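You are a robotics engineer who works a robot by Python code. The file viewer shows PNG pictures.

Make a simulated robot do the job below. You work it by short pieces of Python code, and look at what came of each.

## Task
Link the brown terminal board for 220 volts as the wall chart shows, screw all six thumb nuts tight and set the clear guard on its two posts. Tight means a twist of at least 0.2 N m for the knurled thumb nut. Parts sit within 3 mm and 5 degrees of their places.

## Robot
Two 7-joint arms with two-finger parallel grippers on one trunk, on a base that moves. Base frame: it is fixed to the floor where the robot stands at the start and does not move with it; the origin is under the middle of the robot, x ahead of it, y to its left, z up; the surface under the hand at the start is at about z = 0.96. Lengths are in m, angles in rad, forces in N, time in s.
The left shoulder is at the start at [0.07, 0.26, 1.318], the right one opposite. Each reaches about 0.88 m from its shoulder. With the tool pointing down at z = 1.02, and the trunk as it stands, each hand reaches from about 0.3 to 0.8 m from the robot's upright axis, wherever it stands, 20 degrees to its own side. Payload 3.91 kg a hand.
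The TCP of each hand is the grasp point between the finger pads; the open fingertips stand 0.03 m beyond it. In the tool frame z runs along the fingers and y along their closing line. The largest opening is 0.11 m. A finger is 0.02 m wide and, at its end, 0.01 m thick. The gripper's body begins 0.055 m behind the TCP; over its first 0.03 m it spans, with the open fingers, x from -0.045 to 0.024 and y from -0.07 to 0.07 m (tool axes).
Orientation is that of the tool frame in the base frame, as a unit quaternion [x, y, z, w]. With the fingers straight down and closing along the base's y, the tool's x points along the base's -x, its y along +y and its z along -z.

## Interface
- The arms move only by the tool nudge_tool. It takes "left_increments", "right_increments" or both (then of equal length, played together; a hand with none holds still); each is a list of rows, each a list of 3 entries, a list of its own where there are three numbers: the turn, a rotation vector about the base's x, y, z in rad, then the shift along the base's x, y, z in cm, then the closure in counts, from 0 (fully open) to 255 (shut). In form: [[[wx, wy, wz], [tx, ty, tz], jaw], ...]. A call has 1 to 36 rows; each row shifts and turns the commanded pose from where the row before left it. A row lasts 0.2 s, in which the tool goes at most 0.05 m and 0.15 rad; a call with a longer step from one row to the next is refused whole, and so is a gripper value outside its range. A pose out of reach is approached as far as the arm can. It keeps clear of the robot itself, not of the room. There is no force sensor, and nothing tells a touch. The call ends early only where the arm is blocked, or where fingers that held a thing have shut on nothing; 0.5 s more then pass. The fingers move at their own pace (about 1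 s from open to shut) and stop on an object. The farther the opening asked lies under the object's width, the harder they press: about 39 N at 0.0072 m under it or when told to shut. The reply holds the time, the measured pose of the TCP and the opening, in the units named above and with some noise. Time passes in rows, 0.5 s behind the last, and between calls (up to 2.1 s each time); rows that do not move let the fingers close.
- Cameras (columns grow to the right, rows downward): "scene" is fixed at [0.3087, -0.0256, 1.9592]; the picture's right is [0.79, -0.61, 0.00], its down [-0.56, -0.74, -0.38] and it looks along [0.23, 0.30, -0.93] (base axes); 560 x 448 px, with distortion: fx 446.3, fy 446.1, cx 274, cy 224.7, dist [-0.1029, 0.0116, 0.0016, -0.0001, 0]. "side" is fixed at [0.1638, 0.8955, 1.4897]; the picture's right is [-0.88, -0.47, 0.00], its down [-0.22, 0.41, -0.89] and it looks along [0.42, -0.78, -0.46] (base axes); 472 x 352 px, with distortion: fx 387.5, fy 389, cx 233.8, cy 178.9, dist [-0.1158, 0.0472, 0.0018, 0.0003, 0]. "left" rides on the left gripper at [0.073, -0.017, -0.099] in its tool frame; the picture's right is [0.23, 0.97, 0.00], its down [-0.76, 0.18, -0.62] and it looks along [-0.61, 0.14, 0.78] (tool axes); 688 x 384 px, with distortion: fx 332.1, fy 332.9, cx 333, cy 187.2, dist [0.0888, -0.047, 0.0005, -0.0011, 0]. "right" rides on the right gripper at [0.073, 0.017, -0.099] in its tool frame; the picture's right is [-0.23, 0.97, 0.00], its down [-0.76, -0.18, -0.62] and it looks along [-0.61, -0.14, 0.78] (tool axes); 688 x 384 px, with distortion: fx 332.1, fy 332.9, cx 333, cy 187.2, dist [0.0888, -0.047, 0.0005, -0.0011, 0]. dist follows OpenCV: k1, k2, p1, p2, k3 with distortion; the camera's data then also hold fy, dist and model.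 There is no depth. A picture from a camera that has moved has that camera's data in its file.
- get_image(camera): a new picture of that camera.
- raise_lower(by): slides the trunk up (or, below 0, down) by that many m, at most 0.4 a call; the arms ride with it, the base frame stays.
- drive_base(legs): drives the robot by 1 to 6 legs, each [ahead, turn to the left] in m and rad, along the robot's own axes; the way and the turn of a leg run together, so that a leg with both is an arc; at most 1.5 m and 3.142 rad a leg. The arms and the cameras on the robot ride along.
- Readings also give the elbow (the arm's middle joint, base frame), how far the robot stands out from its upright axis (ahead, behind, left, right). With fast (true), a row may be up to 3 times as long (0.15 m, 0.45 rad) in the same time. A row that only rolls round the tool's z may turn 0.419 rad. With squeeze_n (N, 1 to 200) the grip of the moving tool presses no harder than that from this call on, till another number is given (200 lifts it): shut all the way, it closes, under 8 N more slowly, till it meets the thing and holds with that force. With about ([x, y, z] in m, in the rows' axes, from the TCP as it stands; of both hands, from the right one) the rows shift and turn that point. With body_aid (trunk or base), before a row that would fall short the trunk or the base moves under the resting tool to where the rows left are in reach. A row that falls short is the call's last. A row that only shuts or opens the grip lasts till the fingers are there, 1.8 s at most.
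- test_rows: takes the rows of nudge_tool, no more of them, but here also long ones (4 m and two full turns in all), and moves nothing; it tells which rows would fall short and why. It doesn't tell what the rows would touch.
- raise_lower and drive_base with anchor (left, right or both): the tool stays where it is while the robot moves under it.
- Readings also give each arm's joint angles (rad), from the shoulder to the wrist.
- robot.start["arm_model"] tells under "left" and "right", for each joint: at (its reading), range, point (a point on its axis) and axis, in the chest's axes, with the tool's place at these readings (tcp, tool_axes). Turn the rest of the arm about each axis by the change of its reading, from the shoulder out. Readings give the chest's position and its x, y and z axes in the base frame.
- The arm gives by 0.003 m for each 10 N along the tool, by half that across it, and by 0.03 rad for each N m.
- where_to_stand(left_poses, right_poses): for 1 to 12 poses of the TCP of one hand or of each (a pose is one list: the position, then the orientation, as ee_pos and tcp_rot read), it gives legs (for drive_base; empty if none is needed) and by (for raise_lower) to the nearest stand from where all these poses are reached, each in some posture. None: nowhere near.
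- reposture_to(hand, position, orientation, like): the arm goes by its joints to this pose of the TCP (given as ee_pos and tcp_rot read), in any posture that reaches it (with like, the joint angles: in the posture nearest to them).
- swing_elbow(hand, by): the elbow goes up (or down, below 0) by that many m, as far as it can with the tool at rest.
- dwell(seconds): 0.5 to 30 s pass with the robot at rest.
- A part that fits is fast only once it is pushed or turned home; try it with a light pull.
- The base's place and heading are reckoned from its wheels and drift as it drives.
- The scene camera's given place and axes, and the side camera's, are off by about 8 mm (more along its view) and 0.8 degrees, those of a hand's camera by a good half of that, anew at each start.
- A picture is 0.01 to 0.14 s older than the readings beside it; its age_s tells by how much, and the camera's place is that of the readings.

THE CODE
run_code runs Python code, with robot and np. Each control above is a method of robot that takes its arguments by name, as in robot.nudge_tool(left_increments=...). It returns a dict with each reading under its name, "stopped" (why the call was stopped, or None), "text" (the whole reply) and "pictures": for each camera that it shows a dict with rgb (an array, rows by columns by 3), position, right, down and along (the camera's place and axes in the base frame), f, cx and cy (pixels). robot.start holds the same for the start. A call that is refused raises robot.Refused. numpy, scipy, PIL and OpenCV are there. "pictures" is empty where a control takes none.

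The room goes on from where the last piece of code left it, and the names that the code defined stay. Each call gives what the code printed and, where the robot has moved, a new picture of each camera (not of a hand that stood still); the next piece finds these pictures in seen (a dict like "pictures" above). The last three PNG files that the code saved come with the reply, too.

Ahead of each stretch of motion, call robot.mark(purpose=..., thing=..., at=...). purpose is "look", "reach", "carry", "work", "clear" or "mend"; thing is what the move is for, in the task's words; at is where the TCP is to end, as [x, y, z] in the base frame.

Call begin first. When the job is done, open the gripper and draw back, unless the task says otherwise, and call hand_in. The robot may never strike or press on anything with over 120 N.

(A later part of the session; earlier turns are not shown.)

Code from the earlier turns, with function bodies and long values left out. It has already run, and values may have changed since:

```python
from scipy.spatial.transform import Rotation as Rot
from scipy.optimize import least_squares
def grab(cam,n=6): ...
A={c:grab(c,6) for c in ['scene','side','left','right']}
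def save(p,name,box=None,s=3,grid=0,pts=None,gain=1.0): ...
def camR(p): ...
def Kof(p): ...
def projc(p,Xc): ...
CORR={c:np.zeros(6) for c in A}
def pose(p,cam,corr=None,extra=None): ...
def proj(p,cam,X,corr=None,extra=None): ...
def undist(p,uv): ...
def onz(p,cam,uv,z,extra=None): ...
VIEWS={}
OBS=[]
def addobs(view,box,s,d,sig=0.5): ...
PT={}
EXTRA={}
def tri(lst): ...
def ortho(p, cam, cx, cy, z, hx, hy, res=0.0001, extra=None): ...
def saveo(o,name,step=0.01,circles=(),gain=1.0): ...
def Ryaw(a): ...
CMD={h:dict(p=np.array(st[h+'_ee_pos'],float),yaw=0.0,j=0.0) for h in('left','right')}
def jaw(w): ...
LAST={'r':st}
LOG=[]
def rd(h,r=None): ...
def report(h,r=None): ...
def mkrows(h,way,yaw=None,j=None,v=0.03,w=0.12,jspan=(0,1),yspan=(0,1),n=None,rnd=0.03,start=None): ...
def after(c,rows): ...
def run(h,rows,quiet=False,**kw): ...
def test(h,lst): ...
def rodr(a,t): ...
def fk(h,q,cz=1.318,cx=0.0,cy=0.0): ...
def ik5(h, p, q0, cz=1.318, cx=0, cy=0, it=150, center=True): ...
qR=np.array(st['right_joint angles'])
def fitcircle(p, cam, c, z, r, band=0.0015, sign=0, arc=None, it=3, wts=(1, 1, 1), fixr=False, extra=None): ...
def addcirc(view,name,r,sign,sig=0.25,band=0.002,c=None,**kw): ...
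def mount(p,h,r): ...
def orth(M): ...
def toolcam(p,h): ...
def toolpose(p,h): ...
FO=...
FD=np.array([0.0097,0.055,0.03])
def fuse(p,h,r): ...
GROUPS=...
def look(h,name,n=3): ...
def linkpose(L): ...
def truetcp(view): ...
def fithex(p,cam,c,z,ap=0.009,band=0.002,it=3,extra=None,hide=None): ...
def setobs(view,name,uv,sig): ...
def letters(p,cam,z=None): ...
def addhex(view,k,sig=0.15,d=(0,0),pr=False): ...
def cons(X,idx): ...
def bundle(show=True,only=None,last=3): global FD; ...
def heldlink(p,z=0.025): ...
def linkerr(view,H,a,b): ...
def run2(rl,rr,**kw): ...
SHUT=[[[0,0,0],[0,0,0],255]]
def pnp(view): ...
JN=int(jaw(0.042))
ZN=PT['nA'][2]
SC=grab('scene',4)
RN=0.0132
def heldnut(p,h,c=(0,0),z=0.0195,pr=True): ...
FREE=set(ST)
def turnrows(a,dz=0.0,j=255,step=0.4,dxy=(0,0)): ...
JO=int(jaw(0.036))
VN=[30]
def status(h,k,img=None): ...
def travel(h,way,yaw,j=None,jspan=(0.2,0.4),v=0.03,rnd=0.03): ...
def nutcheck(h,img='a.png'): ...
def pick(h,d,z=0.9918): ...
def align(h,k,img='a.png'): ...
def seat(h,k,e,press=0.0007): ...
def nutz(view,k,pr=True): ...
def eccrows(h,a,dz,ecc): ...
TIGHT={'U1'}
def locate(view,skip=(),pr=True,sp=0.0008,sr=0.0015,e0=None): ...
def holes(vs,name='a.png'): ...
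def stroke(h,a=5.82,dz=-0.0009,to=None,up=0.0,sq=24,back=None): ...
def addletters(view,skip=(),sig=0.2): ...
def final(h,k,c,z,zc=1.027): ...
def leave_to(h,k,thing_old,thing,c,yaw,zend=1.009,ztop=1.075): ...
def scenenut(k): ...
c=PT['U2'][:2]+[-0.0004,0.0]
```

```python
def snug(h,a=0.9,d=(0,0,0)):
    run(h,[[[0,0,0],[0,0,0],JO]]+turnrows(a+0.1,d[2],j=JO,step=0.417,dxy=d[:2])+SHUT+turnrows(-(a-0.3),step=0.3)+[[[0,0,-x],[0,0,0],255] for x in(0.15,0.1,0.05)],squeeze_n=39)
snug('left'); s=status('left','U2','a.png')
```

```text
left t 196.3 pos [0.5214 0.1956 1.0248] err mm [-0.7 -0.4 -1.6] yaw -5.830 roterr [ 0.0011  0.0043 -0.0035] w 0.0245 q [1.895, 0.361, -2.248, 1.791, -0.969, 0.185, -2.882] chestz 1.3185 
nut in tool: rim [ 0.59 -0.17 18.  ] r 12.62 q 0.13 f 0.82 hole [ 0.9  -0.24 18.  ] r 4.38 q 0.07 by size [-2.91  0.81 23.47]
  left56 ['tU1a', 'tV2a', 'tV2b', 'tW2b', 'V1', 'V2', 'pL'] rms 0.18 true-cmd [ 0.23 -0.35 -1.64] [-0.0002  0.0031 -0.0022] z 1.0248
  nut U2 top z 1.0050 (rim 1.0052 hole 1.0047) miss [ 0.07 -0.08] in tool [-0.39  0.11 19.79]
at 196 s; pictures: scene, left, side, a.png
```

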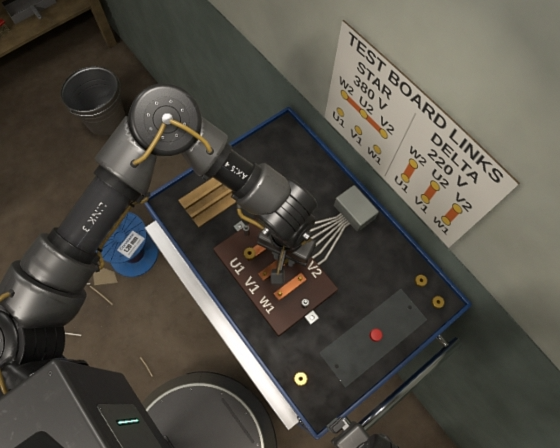

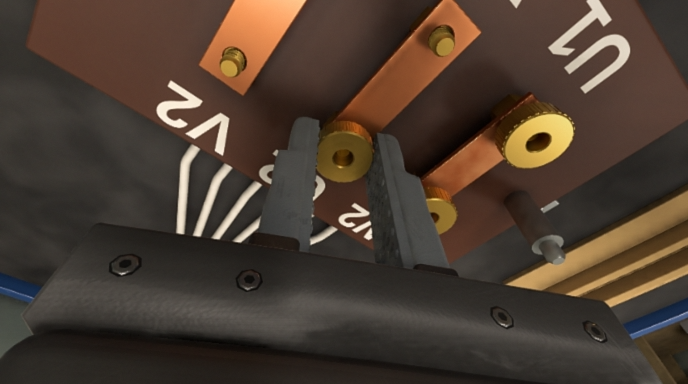

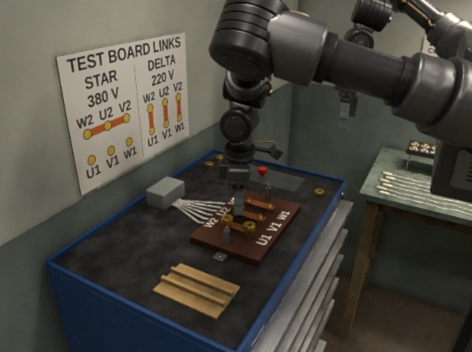

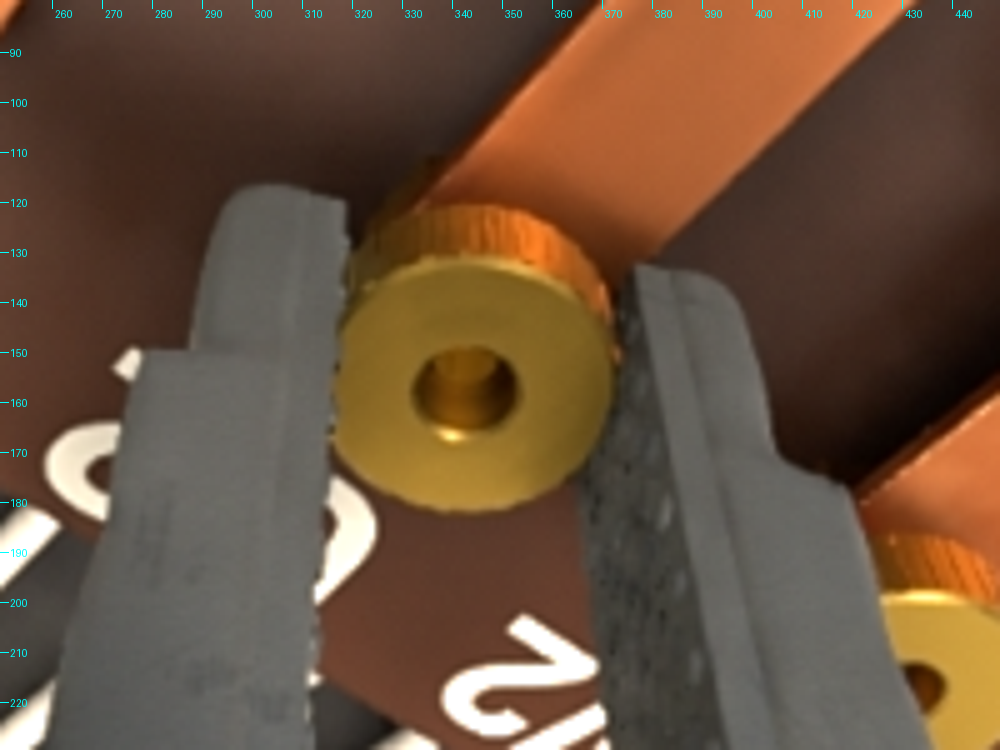

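```python
run('left',[[[0,0,0],[0,0,0],JO]]+turnrows(0.42,j=JO,step=0.3)+SHUT+turnrows(-0.1,step=0.05),squeeze_n=39); s=status('left','U2')
for i in range(4):
    if s['lag']>0.018: break
    run('left',turnrows(-0.1,step=0.05),squeeze_n=39); s=status('left','U2')
```

```text
left t 198.9 pos [0.522  0.1963 1.0251] err mm [-0.1  0.3 -1.3] yaw -5.510 roterr [ 0.0015 -0.0037  0.0172] w 0.0246 q [1.869, 0.379, -2.197, 1.792, -1.016, 0.159, -2.552] chestz 1.3184 
nut in tool: rim [ 0.35  0.1  18.  ] r 12.99 q 0.16 f 0.92 hole [ 0.21  0.15 18.  ] r 4.34 q 0.10 by size [-0.9   0.46 19.95]
  left57 ['tU1a', 'tU1b', 'tV1a', 'tW2a', 'tU2b', 'tV2a', 'tV2b', 'V1', 'V2'] rms 0.17 true-cmd [ 0.55 -0.19 -3.06] [ 0.0023 -0.0041  0.0334] z 1.0233
  nut U2 top z 1.0049 (rim 1.0048 hole 1.0050) miss [ 0.05 -0.03] in tool [ 0.03  0.21 18.4 ]
at 199 s; pictures: scene, left, side
```

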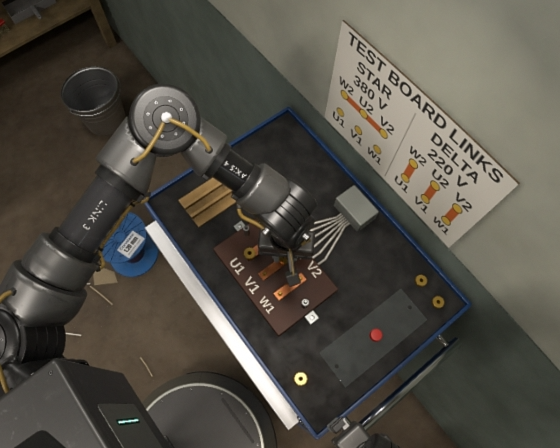

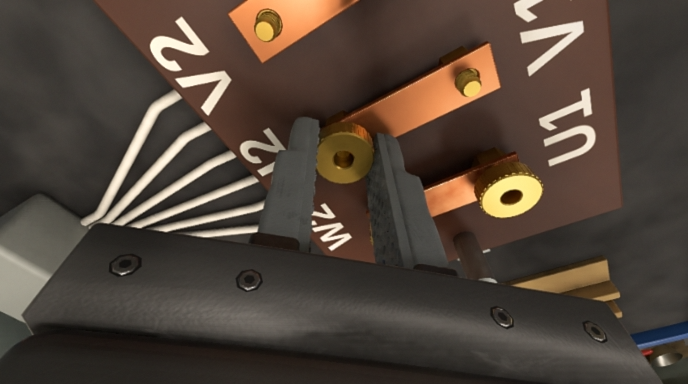

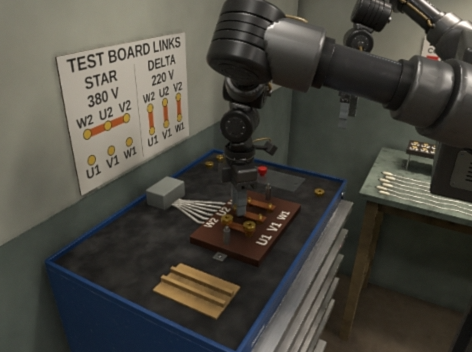

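```python
FREE.discard('U2'); TIGHT.add('U2'); p=CMD['left']['p']
robot.mark(purpose='clear',thing='third thumb nut',at=[0.44,0.36,1.13])
run('left',[[[0,0,0],[0,0,0],JO]]+mkrows('left',[(p[0],p[1],1.10),(0.44,0.36,1.13)],start=dict(CMD['left'],j=JO)))
q=[float(x) for x in Ryaw(0).as_quat()]
print(robot.where_to_stand(right_poses=[[0.745,-0.032,0.99]+q,[0.74,-0.093,0.99]+q,[0.39,-0.026,0.99]+q,[0.467,0.197,1.03]+q,[0.495,0.196,1.08]+q,[0.745,-0.032,1.05]+q])['text'])
S=grab('scene',3)
for z in(0.2,0.3): print(z,onz(S,'scene',[(150,405),(205,372),(250,385),(275,430)],z))
print(onz(S,'scene',[(147,228),(288,428)],0.9))
print(LAST['r']['stands out'])
```

```text
left t 202.0 pos [0.4394 0.3596 1.1283] err mm [-0.6 -0.4 -1.7] yaw -5.510 roterr [ 0.0015 -0.0037 -0.0044] w 0.0366 q [2.253, 0.857, -2.295, 2.143, -1.194, 0.26, -2.765] chestz 1.3176 
legs: [[0.0, 0.524]]
by: 0.0
0.2 [[-0.0552  0.2345  0.2   ]
 [ 0.1778  0.2068  0.2   ]
 [ 0.2838  0.0647  0.2   ]
 [ 0.2592 -0.1178  0.2   ]]
0.3 [[-0.0341  0.2202  0.3   ]
 [ 0.1856  0.1941  0.3   ]
 [ 0.2855  0.0601  0.3   ]
 [ 0.2624 -0.1121  0.3   ]]
[[ 0.318   0.4968  0.9   ]
 [ 0.3065 -0.092   0.9   ]]
[0.496, 0.284, 0.611, 0.481]
at 202 s; pictures: scene, left, side
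```

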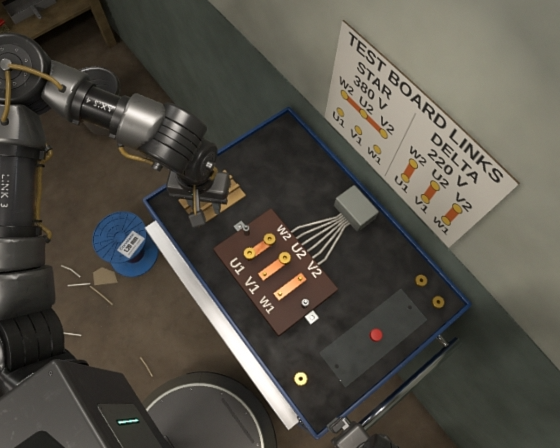

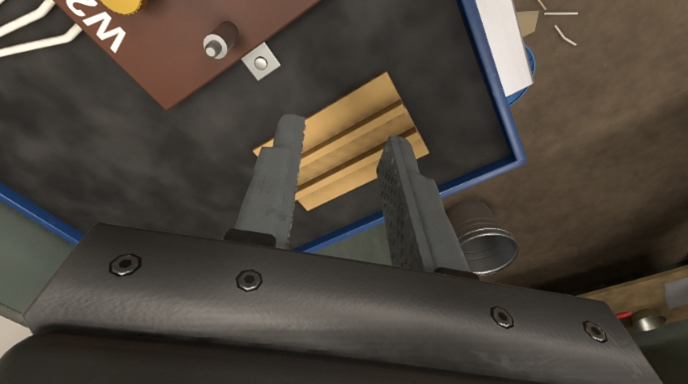

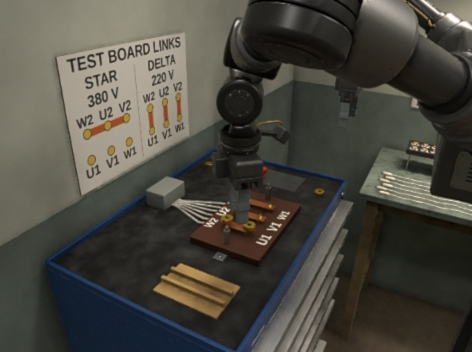

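```python
R1=look('right','right1',4)
addcirc('right1','nD',RN,-1,wts=(1,0.6,-1.6),band=0.003)
robot.mark(purpose='reach',thing='fourth thumb nut',at=[float(PT['nD'][0]),float(PT['nD'][1]),0.992])
r=robot.drive_base(legs=[[0.0,0.45]]); LAST['r']=r; print(r['text'])
```

```text
right1 cam tcp err [-0.2 -1.5 -1.1] [-0.0005 -0.0007 -0.0022]
right1 nD [ 0.3899 -0.027   0.9719] d [ 0.46 -1.48] r 13.31 q 0.10 f 0.92
t: 204.1
left_ee_pos: [0.2397, 0.516, 1.1283]
left_tcp_rot: [-0.577, 0.817, 0.0, -0.002]
left_width: 0.0366
left_joint angles: [2.25, 0.855, -2.293, 2.135, -1.196, 0.271, -2.765]
left_elbow: [0.0279, 0.6038, 1.4665]
right_ee_pos: [0.4113, -0.0007, 1.1592]
right_tcp_rot: [-0.224, 0.975, 0.0, 0.0]
right_width: 0.1099
right_joint angles: [2.166, 0.476, -1.908, 2.421, -1.143, 0.311, -2.789]
right_elbow: [0.5066, -0.2088, 1.5049]
trunk travel left (down, up): [-0.827, 0.113]
robot x, y, heading: [0.0009, -0.0013, 0.451]
stands out: [0.497, 0.284, 0.612, 0.481]
chest position: [-0.0008, 0.0013, 1.3175]
chest axes: [[0.9002, 0.4355, -0.0001], [-0.4355, 0.9002, -0.001], [-0.0003, 0.0009, 1.0]]
at 204 s; pictures: scene, right, left, side
```

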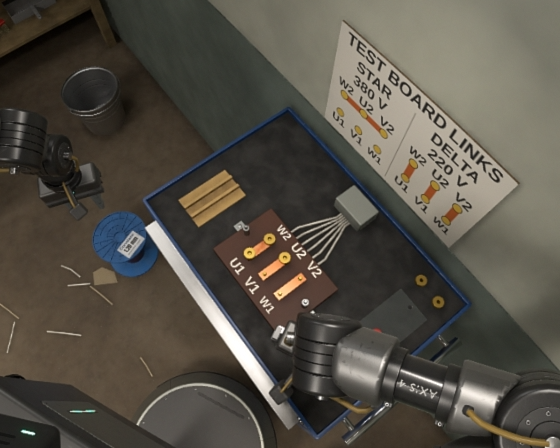

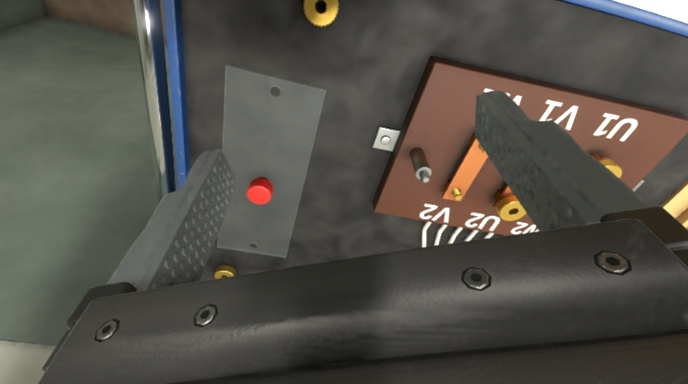

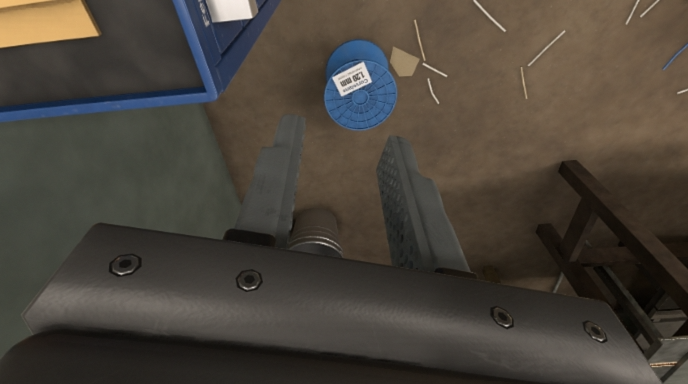

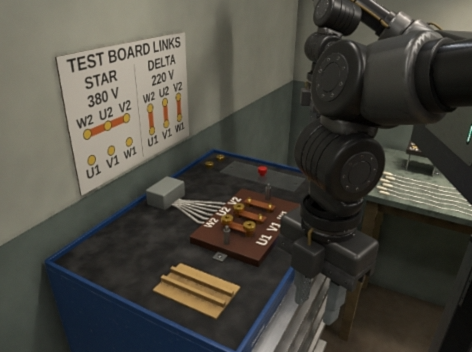

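```python
CMD['right']=dict(p=np.array(r['right_ee_pos']),yaw=0.451,j=0); CMD['left']=dict(p=np.array(r['left_ee_pos']),yaw=CMD['left']['yaw']+0.451,j=JO)
R2=look('right','right2',4)
KS=['nD','gN','gF','gNL','gNR','gFL','gFR','knob','pR','V2','cNR','cFR','tU1a','tV2a','nF']
save(R2,'a.png',(200,0,688,290),3,grid=20,pts=proj(R2,'right',[PT[k] for k in KS]),gain=1.3)
save(R1,'b.png',(420,0,688,240),4,grid=20,pts=proj(R1,'right',[PT[k] for k in KS]),gain=1.3)
```

```text
right2 cam tcp err [-0.1 -0.1 -0.2] [-0.0011 -0.0001 -0.002 ]
Traceback (most recent call last):
  File "code64", line 5, in <module>
    save(R2,'a.png',(200,0,688,290),3,grid=20,pts=proj(R2,'right',[PT[k] for k in KS]),gain=1.3)
                                                                   ~~^^^
KeyError: 'cNR'
at 204 s; pictures: none, as the robot has not moved
```

```python
KS.remove('cNR')
save(R2,'a.png',(200,0,688,290),3,grid=20,pts=proj(R2,'right',[PT[k] for k in KS]),gain=1.3)
save(R1,'b.png',(420,0,688,240),4,grid=20,pts=proj(R1,'right',[PT[k] for k in KS]),gain=1.3)
```

```text
at 204 s; pictures: a.png, b.png
```

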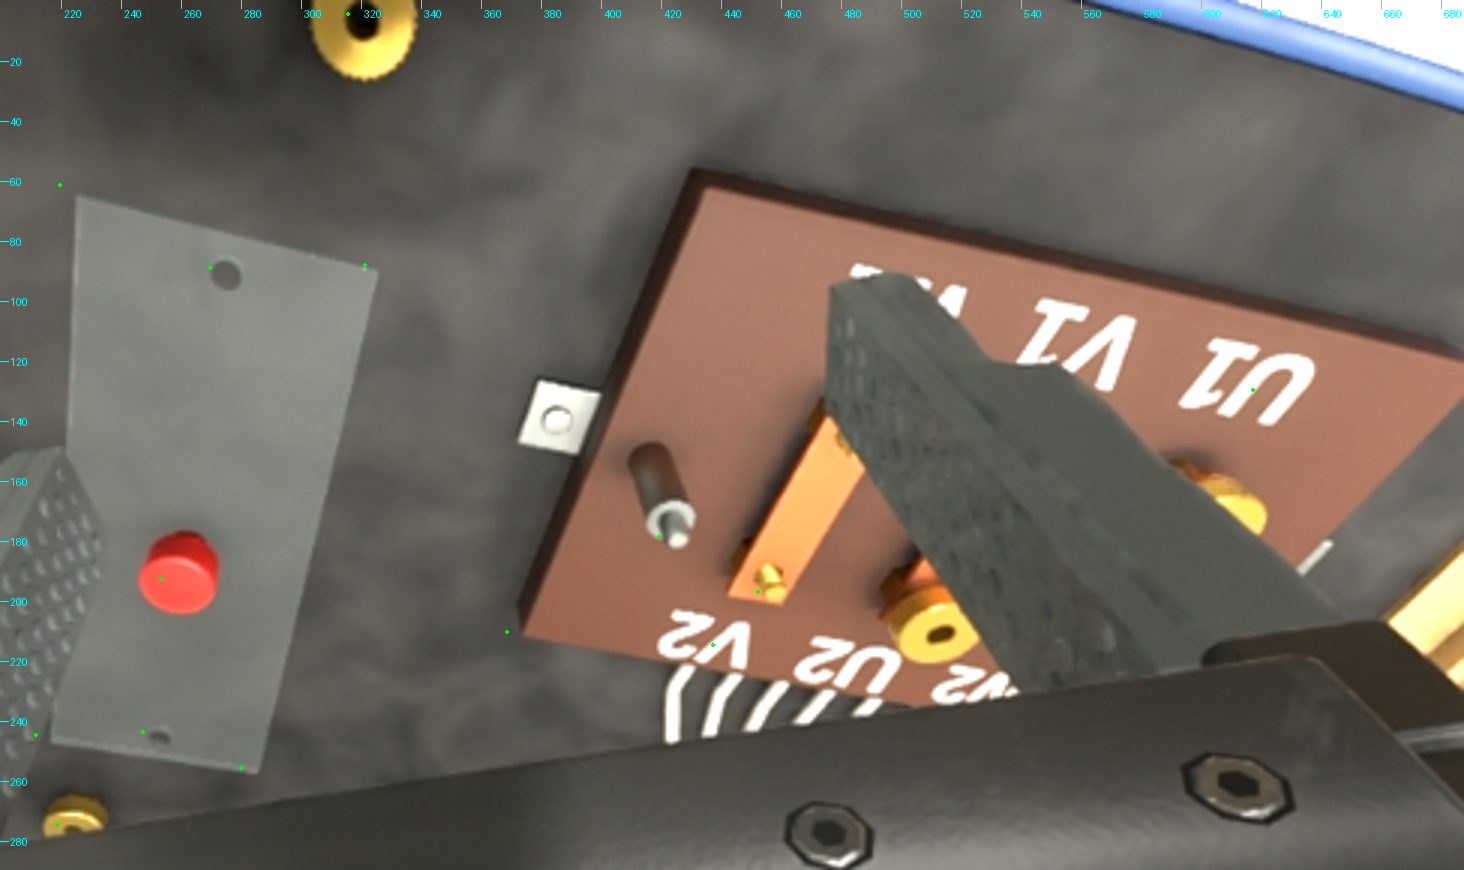

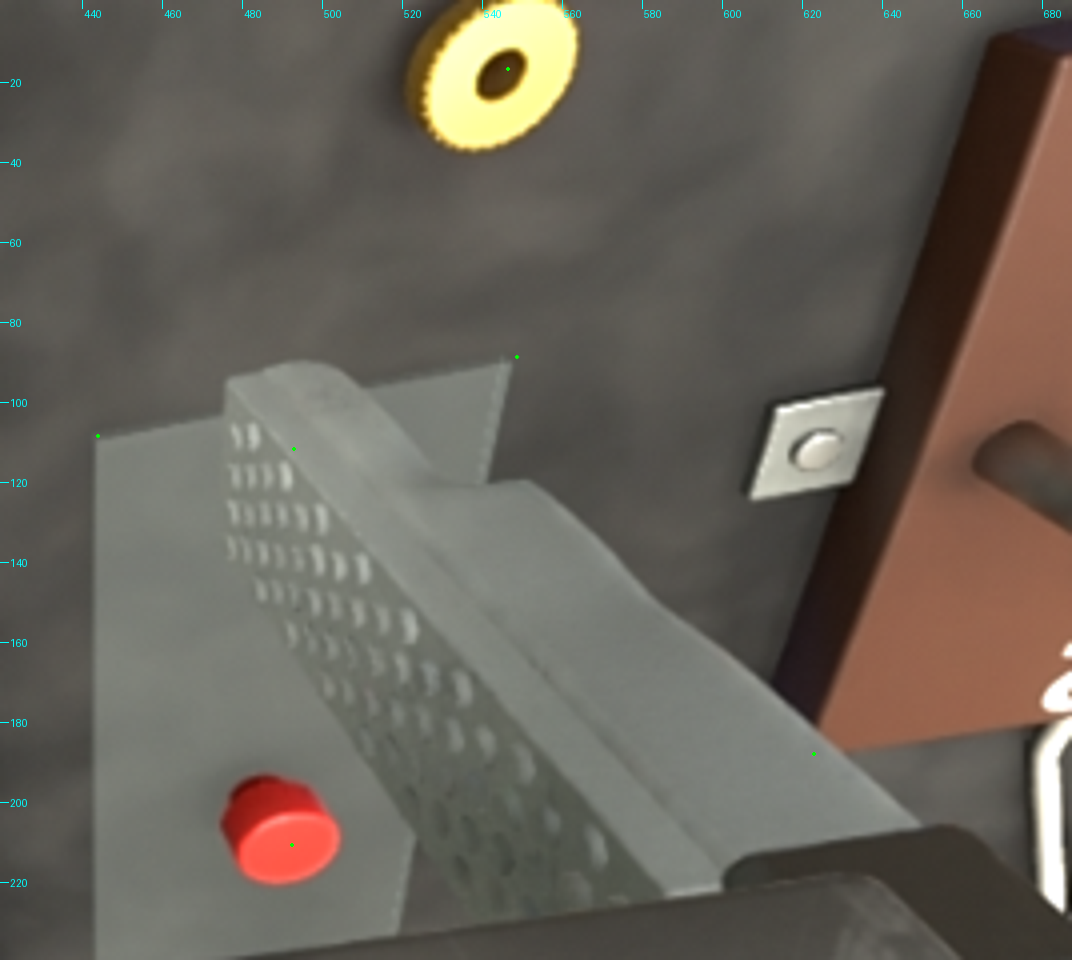

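```python
addobs('right2',(200,0),3,dict(nD=(363,22),gN=(226,274),gF=(159,737),gNR=(77,196),gNL=(379,270),gFL=(258,774),gFR=(51,742),knob=(179,585),pR=(677,540),V2=(773,594),cFR=(524,635),cNR=(705,187),tabR=(557,420)),0.4)
addobs('right1',(420,0),4,dict(gNR=(96,440),gNL=(512,362),knob=(287,847),tabR=(818,452),cNR=(1062,57)),0.4)
addobs('right0',(200,0),3,dict(tabR=(498,150)),0.4)
VIEWS['scene1']=(SC,'scene'); addobs('scene1',(140,100),3.5,dict(knob=(827,822),gN=(689,933),gNL=(629,885),gNR=(720,1004),cNR=(485,823),cFR=(694,661)),0.4)
print(addletters('right2',['tV1b','tW1a','tW1b','tW2a','tW2b']))
ODO=dict(R=np.eye(3),t=np.zeros(3)); POST=['right2']
def applyT(p,R,t):
    q=dict(p); q['position']=R@p['position']+t
    for k in('right','down','along'): q[k]=R@p[k]
    return q
FREEPT=['nD','nE','nF','gN','gF','gNR','gNL','gFL','gFR','knob','tabR','cNR','cFR']
PT.setdefault('cNR',np.array([0.408,0.073,0.977])); PT.setdefault('tabR',np.array([0.493,0.06,0.962]))
def rbundle():
    vs=[v for v in VIEWS if VIEWS[v][1]=='right' and any(o[0]==v for o in OBS)]; fx=['scene0','scene1','side0']
    byv={v:[o for o in OBS if o[0]==v and o[1] in PT] for v in vs+fx}; tc=toolcam(A['right'],'right'); c0=np.array([0.5,0.1,1.05])
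    def unpack(x): return x[:6],x[6:12],x[12:15],{'scene':x[15:21],'side':x[21:27]},{v:x[27+6*i:33+6*i] for i,v in enumerate(vs)},dict(zip(FREEPT,x[27+6*len(vs):].reshape(-1,3)))
    def res(x,det=False):
        C,O,pre,F,E,X=unpack(x); r=[]; Ro=Rot.from_rotvec(O[:3]).as_matrix(); to=c0+O[3:]-Ro@c0
        for v,os_ in byv.items():
            p,c=VIEWS[v]; P=np.array([X.get(o[1],PT[o[1]]) for o in os_])
            if c=='right': uv=proj(applyT(p,Ro,to) if v in POST else applyT(p,np.eye(3),pre),c,P,C,E[v])
            else: uv=proj(p,c,P,F[c])
            e=uv-np.array([o[2] for o in os_]); r.append((e/np.array([o[3] for o in os_])[:,None]).ravel())
            if det: print(v,len(os_),'rms %.2f'%np.sqrt((e**2).mean()),[(o[1],np.round(q,1)) for o,q in zip(os_,e) if np.abs(q).max()>0.8],E.get(v))
        e=proj(tc,'right',np.sign([f[0] for f in FO['right']])*FD,C)-np.array([f[1] for f in FO['right']]); r.append(e.ravel()/0.4)
        r+=[C[:3]/0.006,C[3:]/0.004,O/[0.001,0.001,0.02,0.01,0.01,0.001],pre/0.0012]
        for c in F: r+=[F[c][:3]/0.012,F[c][3:]/0.009]
        for v in vs: r+=[E[v][:3]/0.002,E[v][3:]/0.0007]
        r.append([(X[k][2]-ZN)/0.0001 for k in('nD','nE','nF')]); r.append([(X[k][2]-PT['cNL'][2])/0.0001 for k in('cNR','cFR')])
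        z=np.array([X[k][2] for k in GROUPS[4]]); r.append((z-z.mean())/0.0001)
        return np.concatenate(r)
    x0=np.r_[CORR['right'],np.zeros(9),CORR['scene'],CORR['side'],np.zeros(6*len(vs)),np.ravel([PT[k] for k in FREEPT])]
    s=least_squares(res,x0,x_scale=0.001); s=least_squares(res,s.x,loss='soft_l1',f_scale=2,x_scale=0.001); res(s.x,True)
    C,O,pre,F,E,X=unpack(s.x); sd=unpack(np.sqrt(np.diag(np.linalg.inv(s.jac.T@s.jac))))
    print('mount',C,sd[0],'\ndrift',O,sd[1],'pre',pre); CORR['right']=C; CORR.update(F); EXTRA.update(E); PT.update(X)
    Ro=Rot.from_rotvec(O[:3]).as_matrix(); to=c0+O[3:]-Ro@c0
    for v in POST: VIEWS[v]=(applyT(VIEWS[v][0],Ro,to),'right')
    ODO['t']=Ro@ODO['t']+to; ODO['R']=Ro@ODO['R']
    for h in CMD: CMD[h]['p']=Ro@CMD[h]['p']+to; CMD[h]['yaw']+=O[2]
rbundle()
for k in FREEPT: print(k,PT[k])
# from here on, pictures, readings and rows go through the drift
_grab=grab
def grab(cam,n=3):
    p=_grab(cam,n); return applyT(p,ODO['R'],ODO['t']) if cam in('left','right') else p
def toworld(r):
    r=dict(r)
    for h in('left','right'):
        r[h+'_ee_pos']=ODO['R']@np.array(r[h+'_ee_pos'])+ODO['t']; r[h+'_tcp_rot']=(Rot.from_matrix(ODO['R'])*Rot.from_quat(r[h+'_tcp_rot'])).as_quat()
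    return r
LAST['r']=toworld(LAST['r'])
def own(rows): return [[r_[0],[float(x) for x in ODO['R'].T@np.array(r_[1],float)],r_[2]] for r_ in rows]
def run(h,rows,quiet=False,**kw):
    r=toworld(robot.nudge_tool(**{h+'_increments':own(rows)},**kw)); LAST['r']=r
    CMD[h]=after(CMD[h],rows); LOG.append((h,dict(CMD[h]),{k:v for k,v in r.items() if k!='pictures'}))
    if not quiet or r['stopped']: report(h,r)
    if r['stopped']: print(r['text']); raise RuntimeError('stopped')
    return r
report('right')
for k,p in dict(nD=np.r_[PT['nD'][:2],0.99],nDu=np.r_[PT['nD'][:2],1.07],nE=np.r_[PT['nE'][:2],0.99],nF=np.r_[PT['nF'][:2],0.99],V1=PT['V1']+[0,0,0.03],W1=PT['W1']+[0,0,0.03],V2=PT['V2']+[0,0,0.03],knob=PT['knob']).items():
    q,e,m,el=ik5('right',Rot.from_rotvec([0,0,-0.445]).apply(p),qR,1.318); print(k,np.round(q,2),'marg %.2f'%m)
test('right',[((0.389,-0.022,0.99),0.45),((0.389,-0.022,1.07),0.45),((0.467,0.2,1.07),0.2),((0.467,0.2,1.028),0.2),((0.467,0.2,1.028),-2.7),((0.467,0.2,1.028),-5.6)])
```

```text
[]
right0 24 rms 0.24 [('W2', array([0.4, 0.8]))] [-0.0003  0.0001 -0.001   0.0001 -0.0001  0.0001]
right1 6 rms 0.16 [] [ 0.0004  0.0005  0.0012 -0.0001  0.0003  0.    ]
right2 13 rms 0.20 [] [ 0.0003  0.0003 -0.0001  0.     -0.      0.0001]
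scene0 26 rms 0.27 [] None
scene1 6 rms 0.30 [] None
side0 34 rms 0.21 [] None
mount [ 0.0107 -0.0048 -0.0032 -0.0046 -0.0006 -0.0002] [0.0026 0.0022 0.0014 0.0004 0.0004 0.0002] 
drift [ 0.0001  0.0001 -0.0106  0.0007 -0.0053  0.0001] [0.001  0.001  0.0028 0.001  0.001  0.0007] pre [-0.      0.0004  0.0003]
nD [ 0.3893 -0.0258  0.9719]
nE [ 0.7424 -0.0323  0.9719]
nF [ 0.7379 -0.093   0.9719]
gN [ 0.4668 -0.0544  0.961 ]
gF [ 0.6812 -0.0612  0.961 ]
gNR [ 0.453  -0.0985  0.961 ]
gNL [ 0.4555 -0.0087  0.961 ]
gFL [ 0.6958 -0.0165  0.961 ]
gFR [ 0.6931 -0.1062  0.961 ]
knob [ 0.5737 -0.0571  0.9838]
tabR [0.4917 0.059  0.9653]
cNR [0.4079 0.073  0.9771]
cFR [0.5764 0.0714 0.9771]
right t 204.1 pos [ 0.4109 -0.005   1.1593] err mm [0. 0. 0.] yaw 0.440 roterr [0.0001 0.0001 0.0006] w 0.1099 q [2.166, 0.476, -1.908, 2.421, -1.143, 0.311, -2.789] chestz 1.3175 
nD [ 1.77  0.37 -2.18  2.42 -1.06 -0.26 -2.79] marg 0.09
nDu [ 2.04  0.38 -2.15  2.52 -0.99 -0.04 -2.72] marg -0.00
nE [ 1.65  0.4  -2.18  0.93 -1.13  0.4   2.16] marg 0.33
nF [ 1.68  0.57 -2.16  1.09 -1.13  0.32  2.13] marg 0.34
V1 [ 1.83 -0.02 -2.09  1.61 -1.04  0.24 -3.09] marg 0.38
W1 [ 1.85  0.12 -2.1   1.81 -1.03  0.16 -3.05] marg 0.44
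V2 [ 1.83  0.15 -2.12  1.64 -1.05  0.22  3.05] marg 0.42
knob [ 1.75  0.67 -2.14  1.87 -1.1   0.01  2.73] marg 0.37
every row is in reach
at 204 s; pictures: scene, side
```

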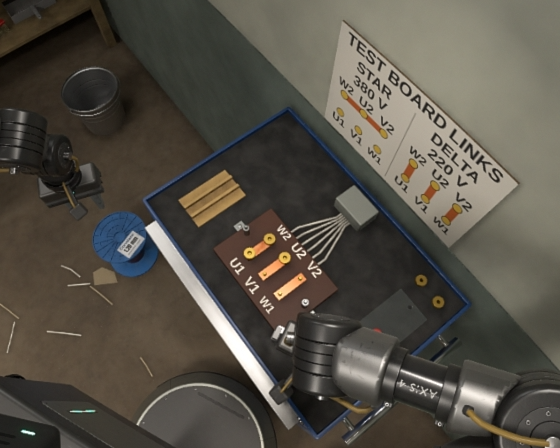

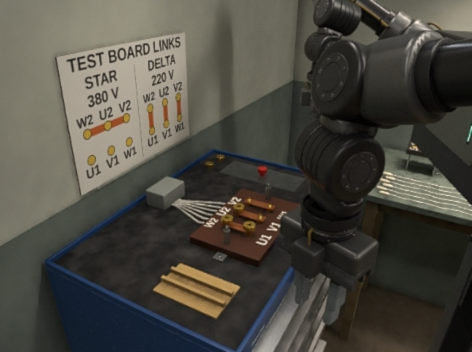

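```python
c=PT['nD']
robot.mark(purpose='reach',thing='fourth thumb nut',at=[float(c[0]),float(c[1]),0.992])
run('right',mkrows('right',[(c[0],c[1],1.04),(c[0],c[1],1.009)],yaw=0.3,j=JN,jspan=(0,0.6)))
d=nutcheck('right'); v='right%d'%VN[0]; POST.append(v)
addcirc(v,'nD',RN,-1,wts=(1,0.6,-1.6),band=0.003); addcirc(v,'gN',0.0046,1,band=0.002)
```

```text
right t 205.9 pos [ 0.3902 -0.0259  1.007 ] err mm [ 0.9 -0.1 -2. ] yaw 0.300 roterr [-0.0019 -0.0002  0.0026] w 0.0428 q [1.775, 0.401, -2.091, 2.442, -1.138, -0.199, -2.627] chestz 1.3191 
right58 cam tcp err [ 0.7  1.  -1.4] [-0.0016  0.0008  0.0015]
nut in tool: rim [ 0.53 -0.27 36.05] r 13.25 q 0.11 f 1.00 hole [ 0.43 -0.19 36.05] r 4.42 q 0.10 by size [ 0.83 -0.22 35.51]
shift needed mm [-0.27 -0.74  0.  ]
right58 nD [ 0.3893 -0.0259  0.9719] d [-0.06 -0.1 ] r 13.19 q 0.10 f 1.00
right58 gN [ 0.4687 -0.0536  0.961 ] d [1.87 0.8 ] r 5.09 q 0.27 f 0.83
at 206 s; pictures: scene, right, side, a.png
```

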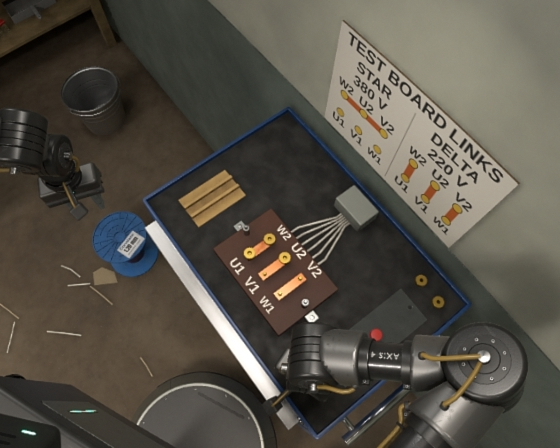

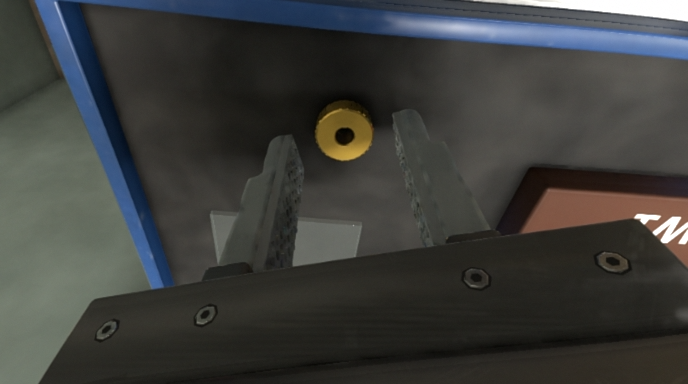

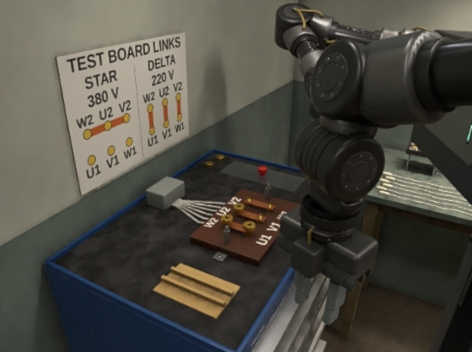

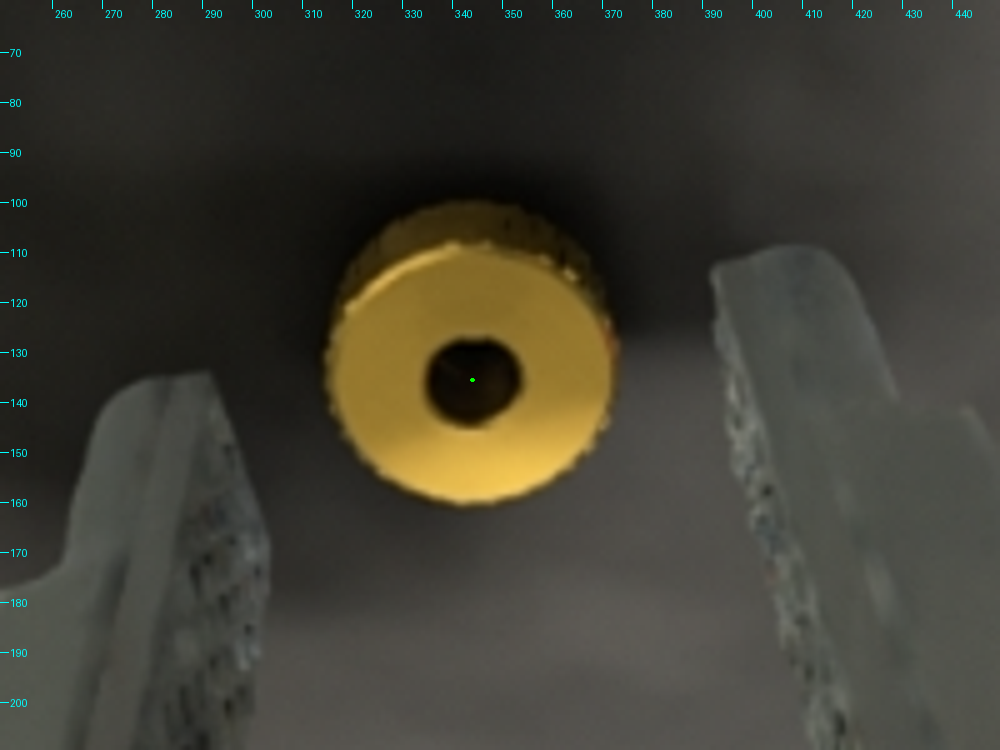

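```python
OBS[:]=[o for o in OBS if not(o[0]==v and o[1]=='gN')]
CMD['right']['p']=CMD['right']['p']+[0.0005,0.0003,-0.0013]
pick('right',np.array([-0.0006,-0.0004,0]),z=0.9918)
p=CMD['right']['p']; c=PT['V1']
rows=travel('right',[(p[0]+0.002,p[1]+0.002,1.055),(c[0],c[1],1.075),(c[0],c[1],1.0375)],0.22)
t=robot.test_rows(right_increments=own(rows))['text']; assert 'fall short' not in t,t
robot.mark(purpose='carry',thing='fourth thumb nut onto stud V1',at=[float(c[0]),float(c[1]),1.028])
run('right',rows)
e=align('right','V1'); v='right%d'%VN[0]; POST.append(v)
```

```text
right t 208.0 pos [ 0.3894 -0.0252  0.9914] err mm [ 0.2  0.7 -0.4] yaw 0.300 roterr [-0.0019 -0.0002  0.0026] w 0.0253 q [1.731, 0.4, -2.105, 2.417, -1.14, -0.237, -2.649] chestz 1.319 
right t 211.3 pos [0.4665 0.1963 1.0399] err mm [ 0.1 -0.4  2.4] yaw 0.220 roterr [-0.0015 -0.0041  0.002 ] w 0.0253 q [1.822, -0.003, -2.023, 1.606, -1.112, 0.232, -2.889] chestz 1.3187 
right59 cam tcp err [-0.9 -0.5  2.1] [ 0.     -0.0024 -0.0001]
nut in tool: rim [ 0.78 -0.19 19.5 ] r 13.02 q 0.20 f 0.83 hole [ 0.68 -0.1  19.5 ] r 4.47 q 0.07 by size [-0.22 -0.37 21.11]
  right59 ['tU1a', 'tU1b', 'tV1a', 'W1', 'V2', 'pL', 'pR', 'NU2'] rms 0.13 true-cmd [-0.04 -0.52  1.33] [ 0.0015 -0.0032 -0.0004] z 1.0388
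  nut bottom - stud top [-0.61 -0.77  7.02]
at 211 s; pictures: scene, right, side, a.png
```

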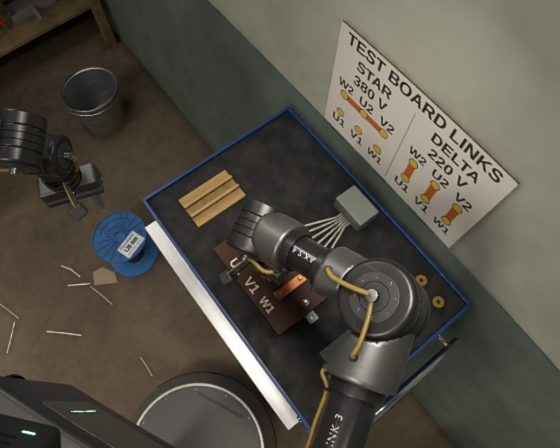

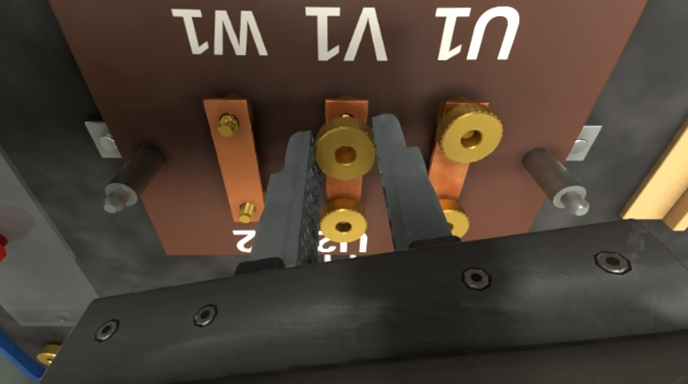

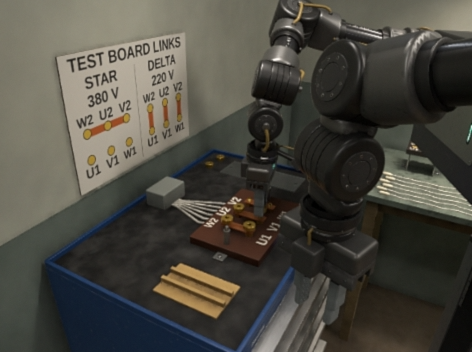

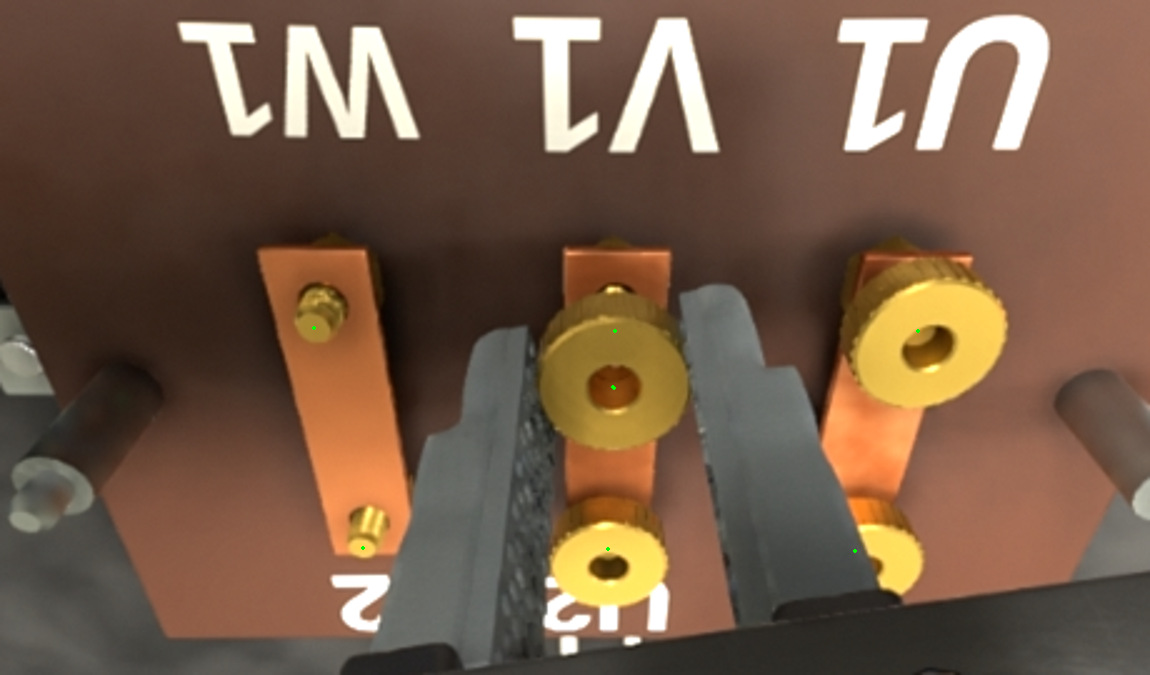

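```python
s=seat('right','V1',e); assert 1.0088<s['z']<1.0105
robot.mark(purpose='work',thing='fourth thumb nut on V1',at=[float(x) for x in CMD['right']['p']-[0,0,0.004]])
run('right',eccrows('right',-5.8,-0.0008,(0.0005,0)))
s=status('right','V1','a.png')
```

```text
right t 212.4 pos [0.4673 0.1979 1.0288] err mm [0.3 0.4 1.8] yaw 0.220 roterr [-0.0035 -0.0043  0.002 ] w 0.0253 q [1.805, -0.01, -2.035, 1.59, -1.103, 0.222, -2.897] chestz 1.3188 
nut in tool: rim [ 1.9  -0.04 18.  ] r 12.70 q 0.14 f 0.88 hole [ 1.68  0.14 18.  ] r 4.36 q 0.09 by size [-0.98 -0.54 22.61]
  right60 ['tU1a', 'tU1b', 'tV1a', 'W1', 'V2', 'pR', 'NU1'] rms 0.30 true-cmd [-0.07 -0.51  2.36] [-0.0009 -0.0033  0.    ] z 1.0293
  nut V1 top z 1.0095 (rim 1.0094 hole 1.0097) miss [ 0.   -0.04] in tool [ 0.65 -0.14 19.82]
right t 215.7 pos [0.4664 0.198  1.0275] err mm [-0.5  0.3  1.3] yaw -5.580 roterr [ 0.004  -0.0049 -0.0051] w 0.0253 q [1.714, 0.023, -1.89, 1.56, -1.255, 0.143, 2.848] chestz 1.3173 
nut in tool: rim [ 1.63  0.11 18.  ] r 12.90 q 0.11 f 1.00 hole [ 1.57  0.13 18.  ] r 4.39 q 0.04 by size [-0.09 -0.18 20.76]
  right61 ['tU1a', 'tU1b', 'tV1a', 'tV2a', 'tV2b', 'W1', 'V2', 'pR', 'NU1'] rms 0.12 true-cmd [-0.19 -0.65  2.01] [ 0.0033 -0.0029  0.0048] z 1.0282
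  nut V1 top z 1.0085 (rim 1.0085 hole 1.0085) miss [ 0. -0.] in tool [ 0.54 -0.06 19.69]
at 216 s; pictures: scene, right, side, a.png
```

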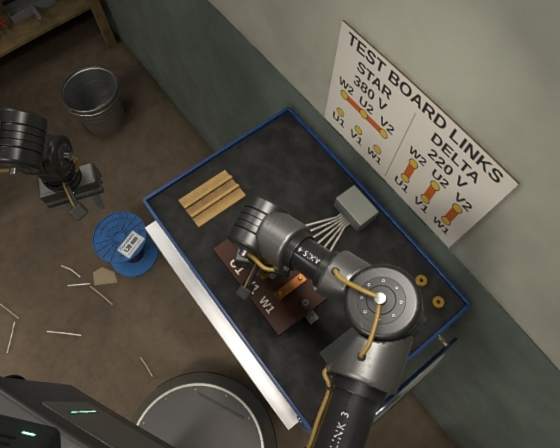

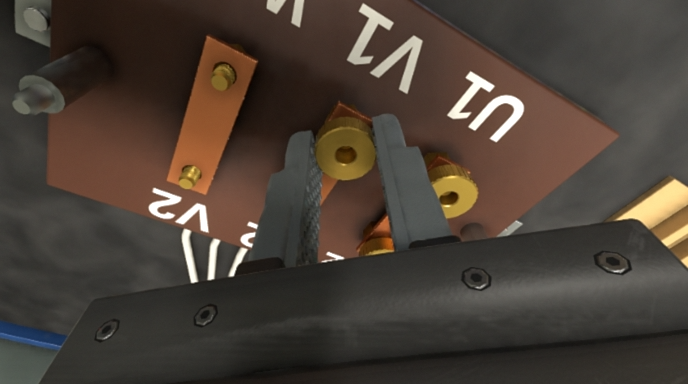

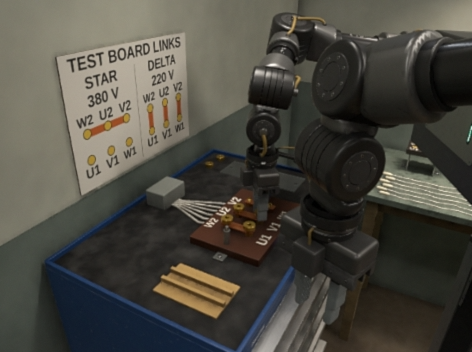

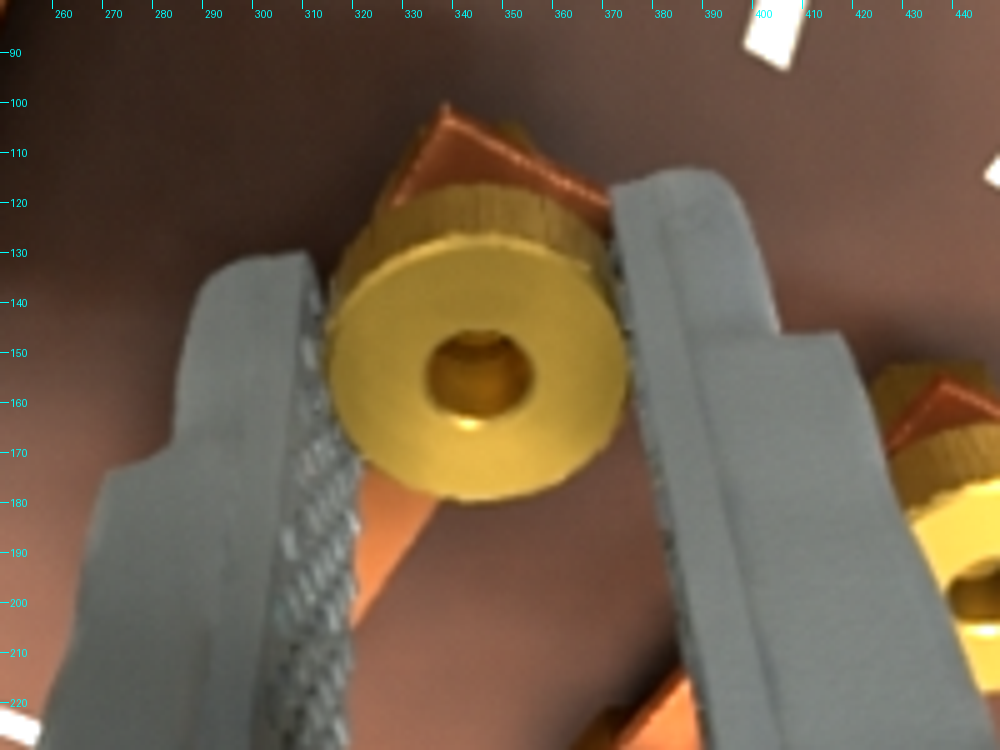

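```python
def rundown(h,k,c,s,a=5.82):
    for i in range(3):
        z=CMD[h]['p'][2]+np.clip((s['z']+0.0192)-s['tp'][2],-0.001,0.002)+(0.0007 if i==0 else 0)
        stroke(h,a=a,to=np.r_[c,z],dz=-0.001); s=status(h,k,'a.png')
        if s['lag']>0.018: break
    return s
c=PT['V1'][:2]+[0.0001,0.0006]
s=rundown('right','V1',c,s)
```

```text
right t 223.3 pos [0.4666 0.1975 1.0258] err mm [0.1 0.2 0.4] yaw -5.580 roterr [ 0.0045 -0.0004 -0.0032] w 0.0249 q [1.721, 0.021, -1.915, 1.564, -1.227, 0.152, 2.854] chestz 1.3176 
nut in tool: rim [ 0.42  0.03 18.  ] r 13.07 q 0.09 f 1.00 hole [ 0.44 -0.   18.  ] r 4.48 q 0.10 by size [-0.34 -0.1  19.2 ]
  right62 ['tU1a', 'tU1b', 'tV1a', 'tV2a', 'tV2b', 'W1', 'V2', 'NU1'] rms 0.17 true-cmd [ 0.29 -0.33  0.1 ] [ 0.0058 -0.0001  0.0281] z 1.0255
  nut V1 top z 1.0077 (rim 1.0077 hole 1.0076) miss [-0.02  0.04] in tool [ 0.53  0.03 17.84]
at 223 s; pictures: scene, side, a.png
```

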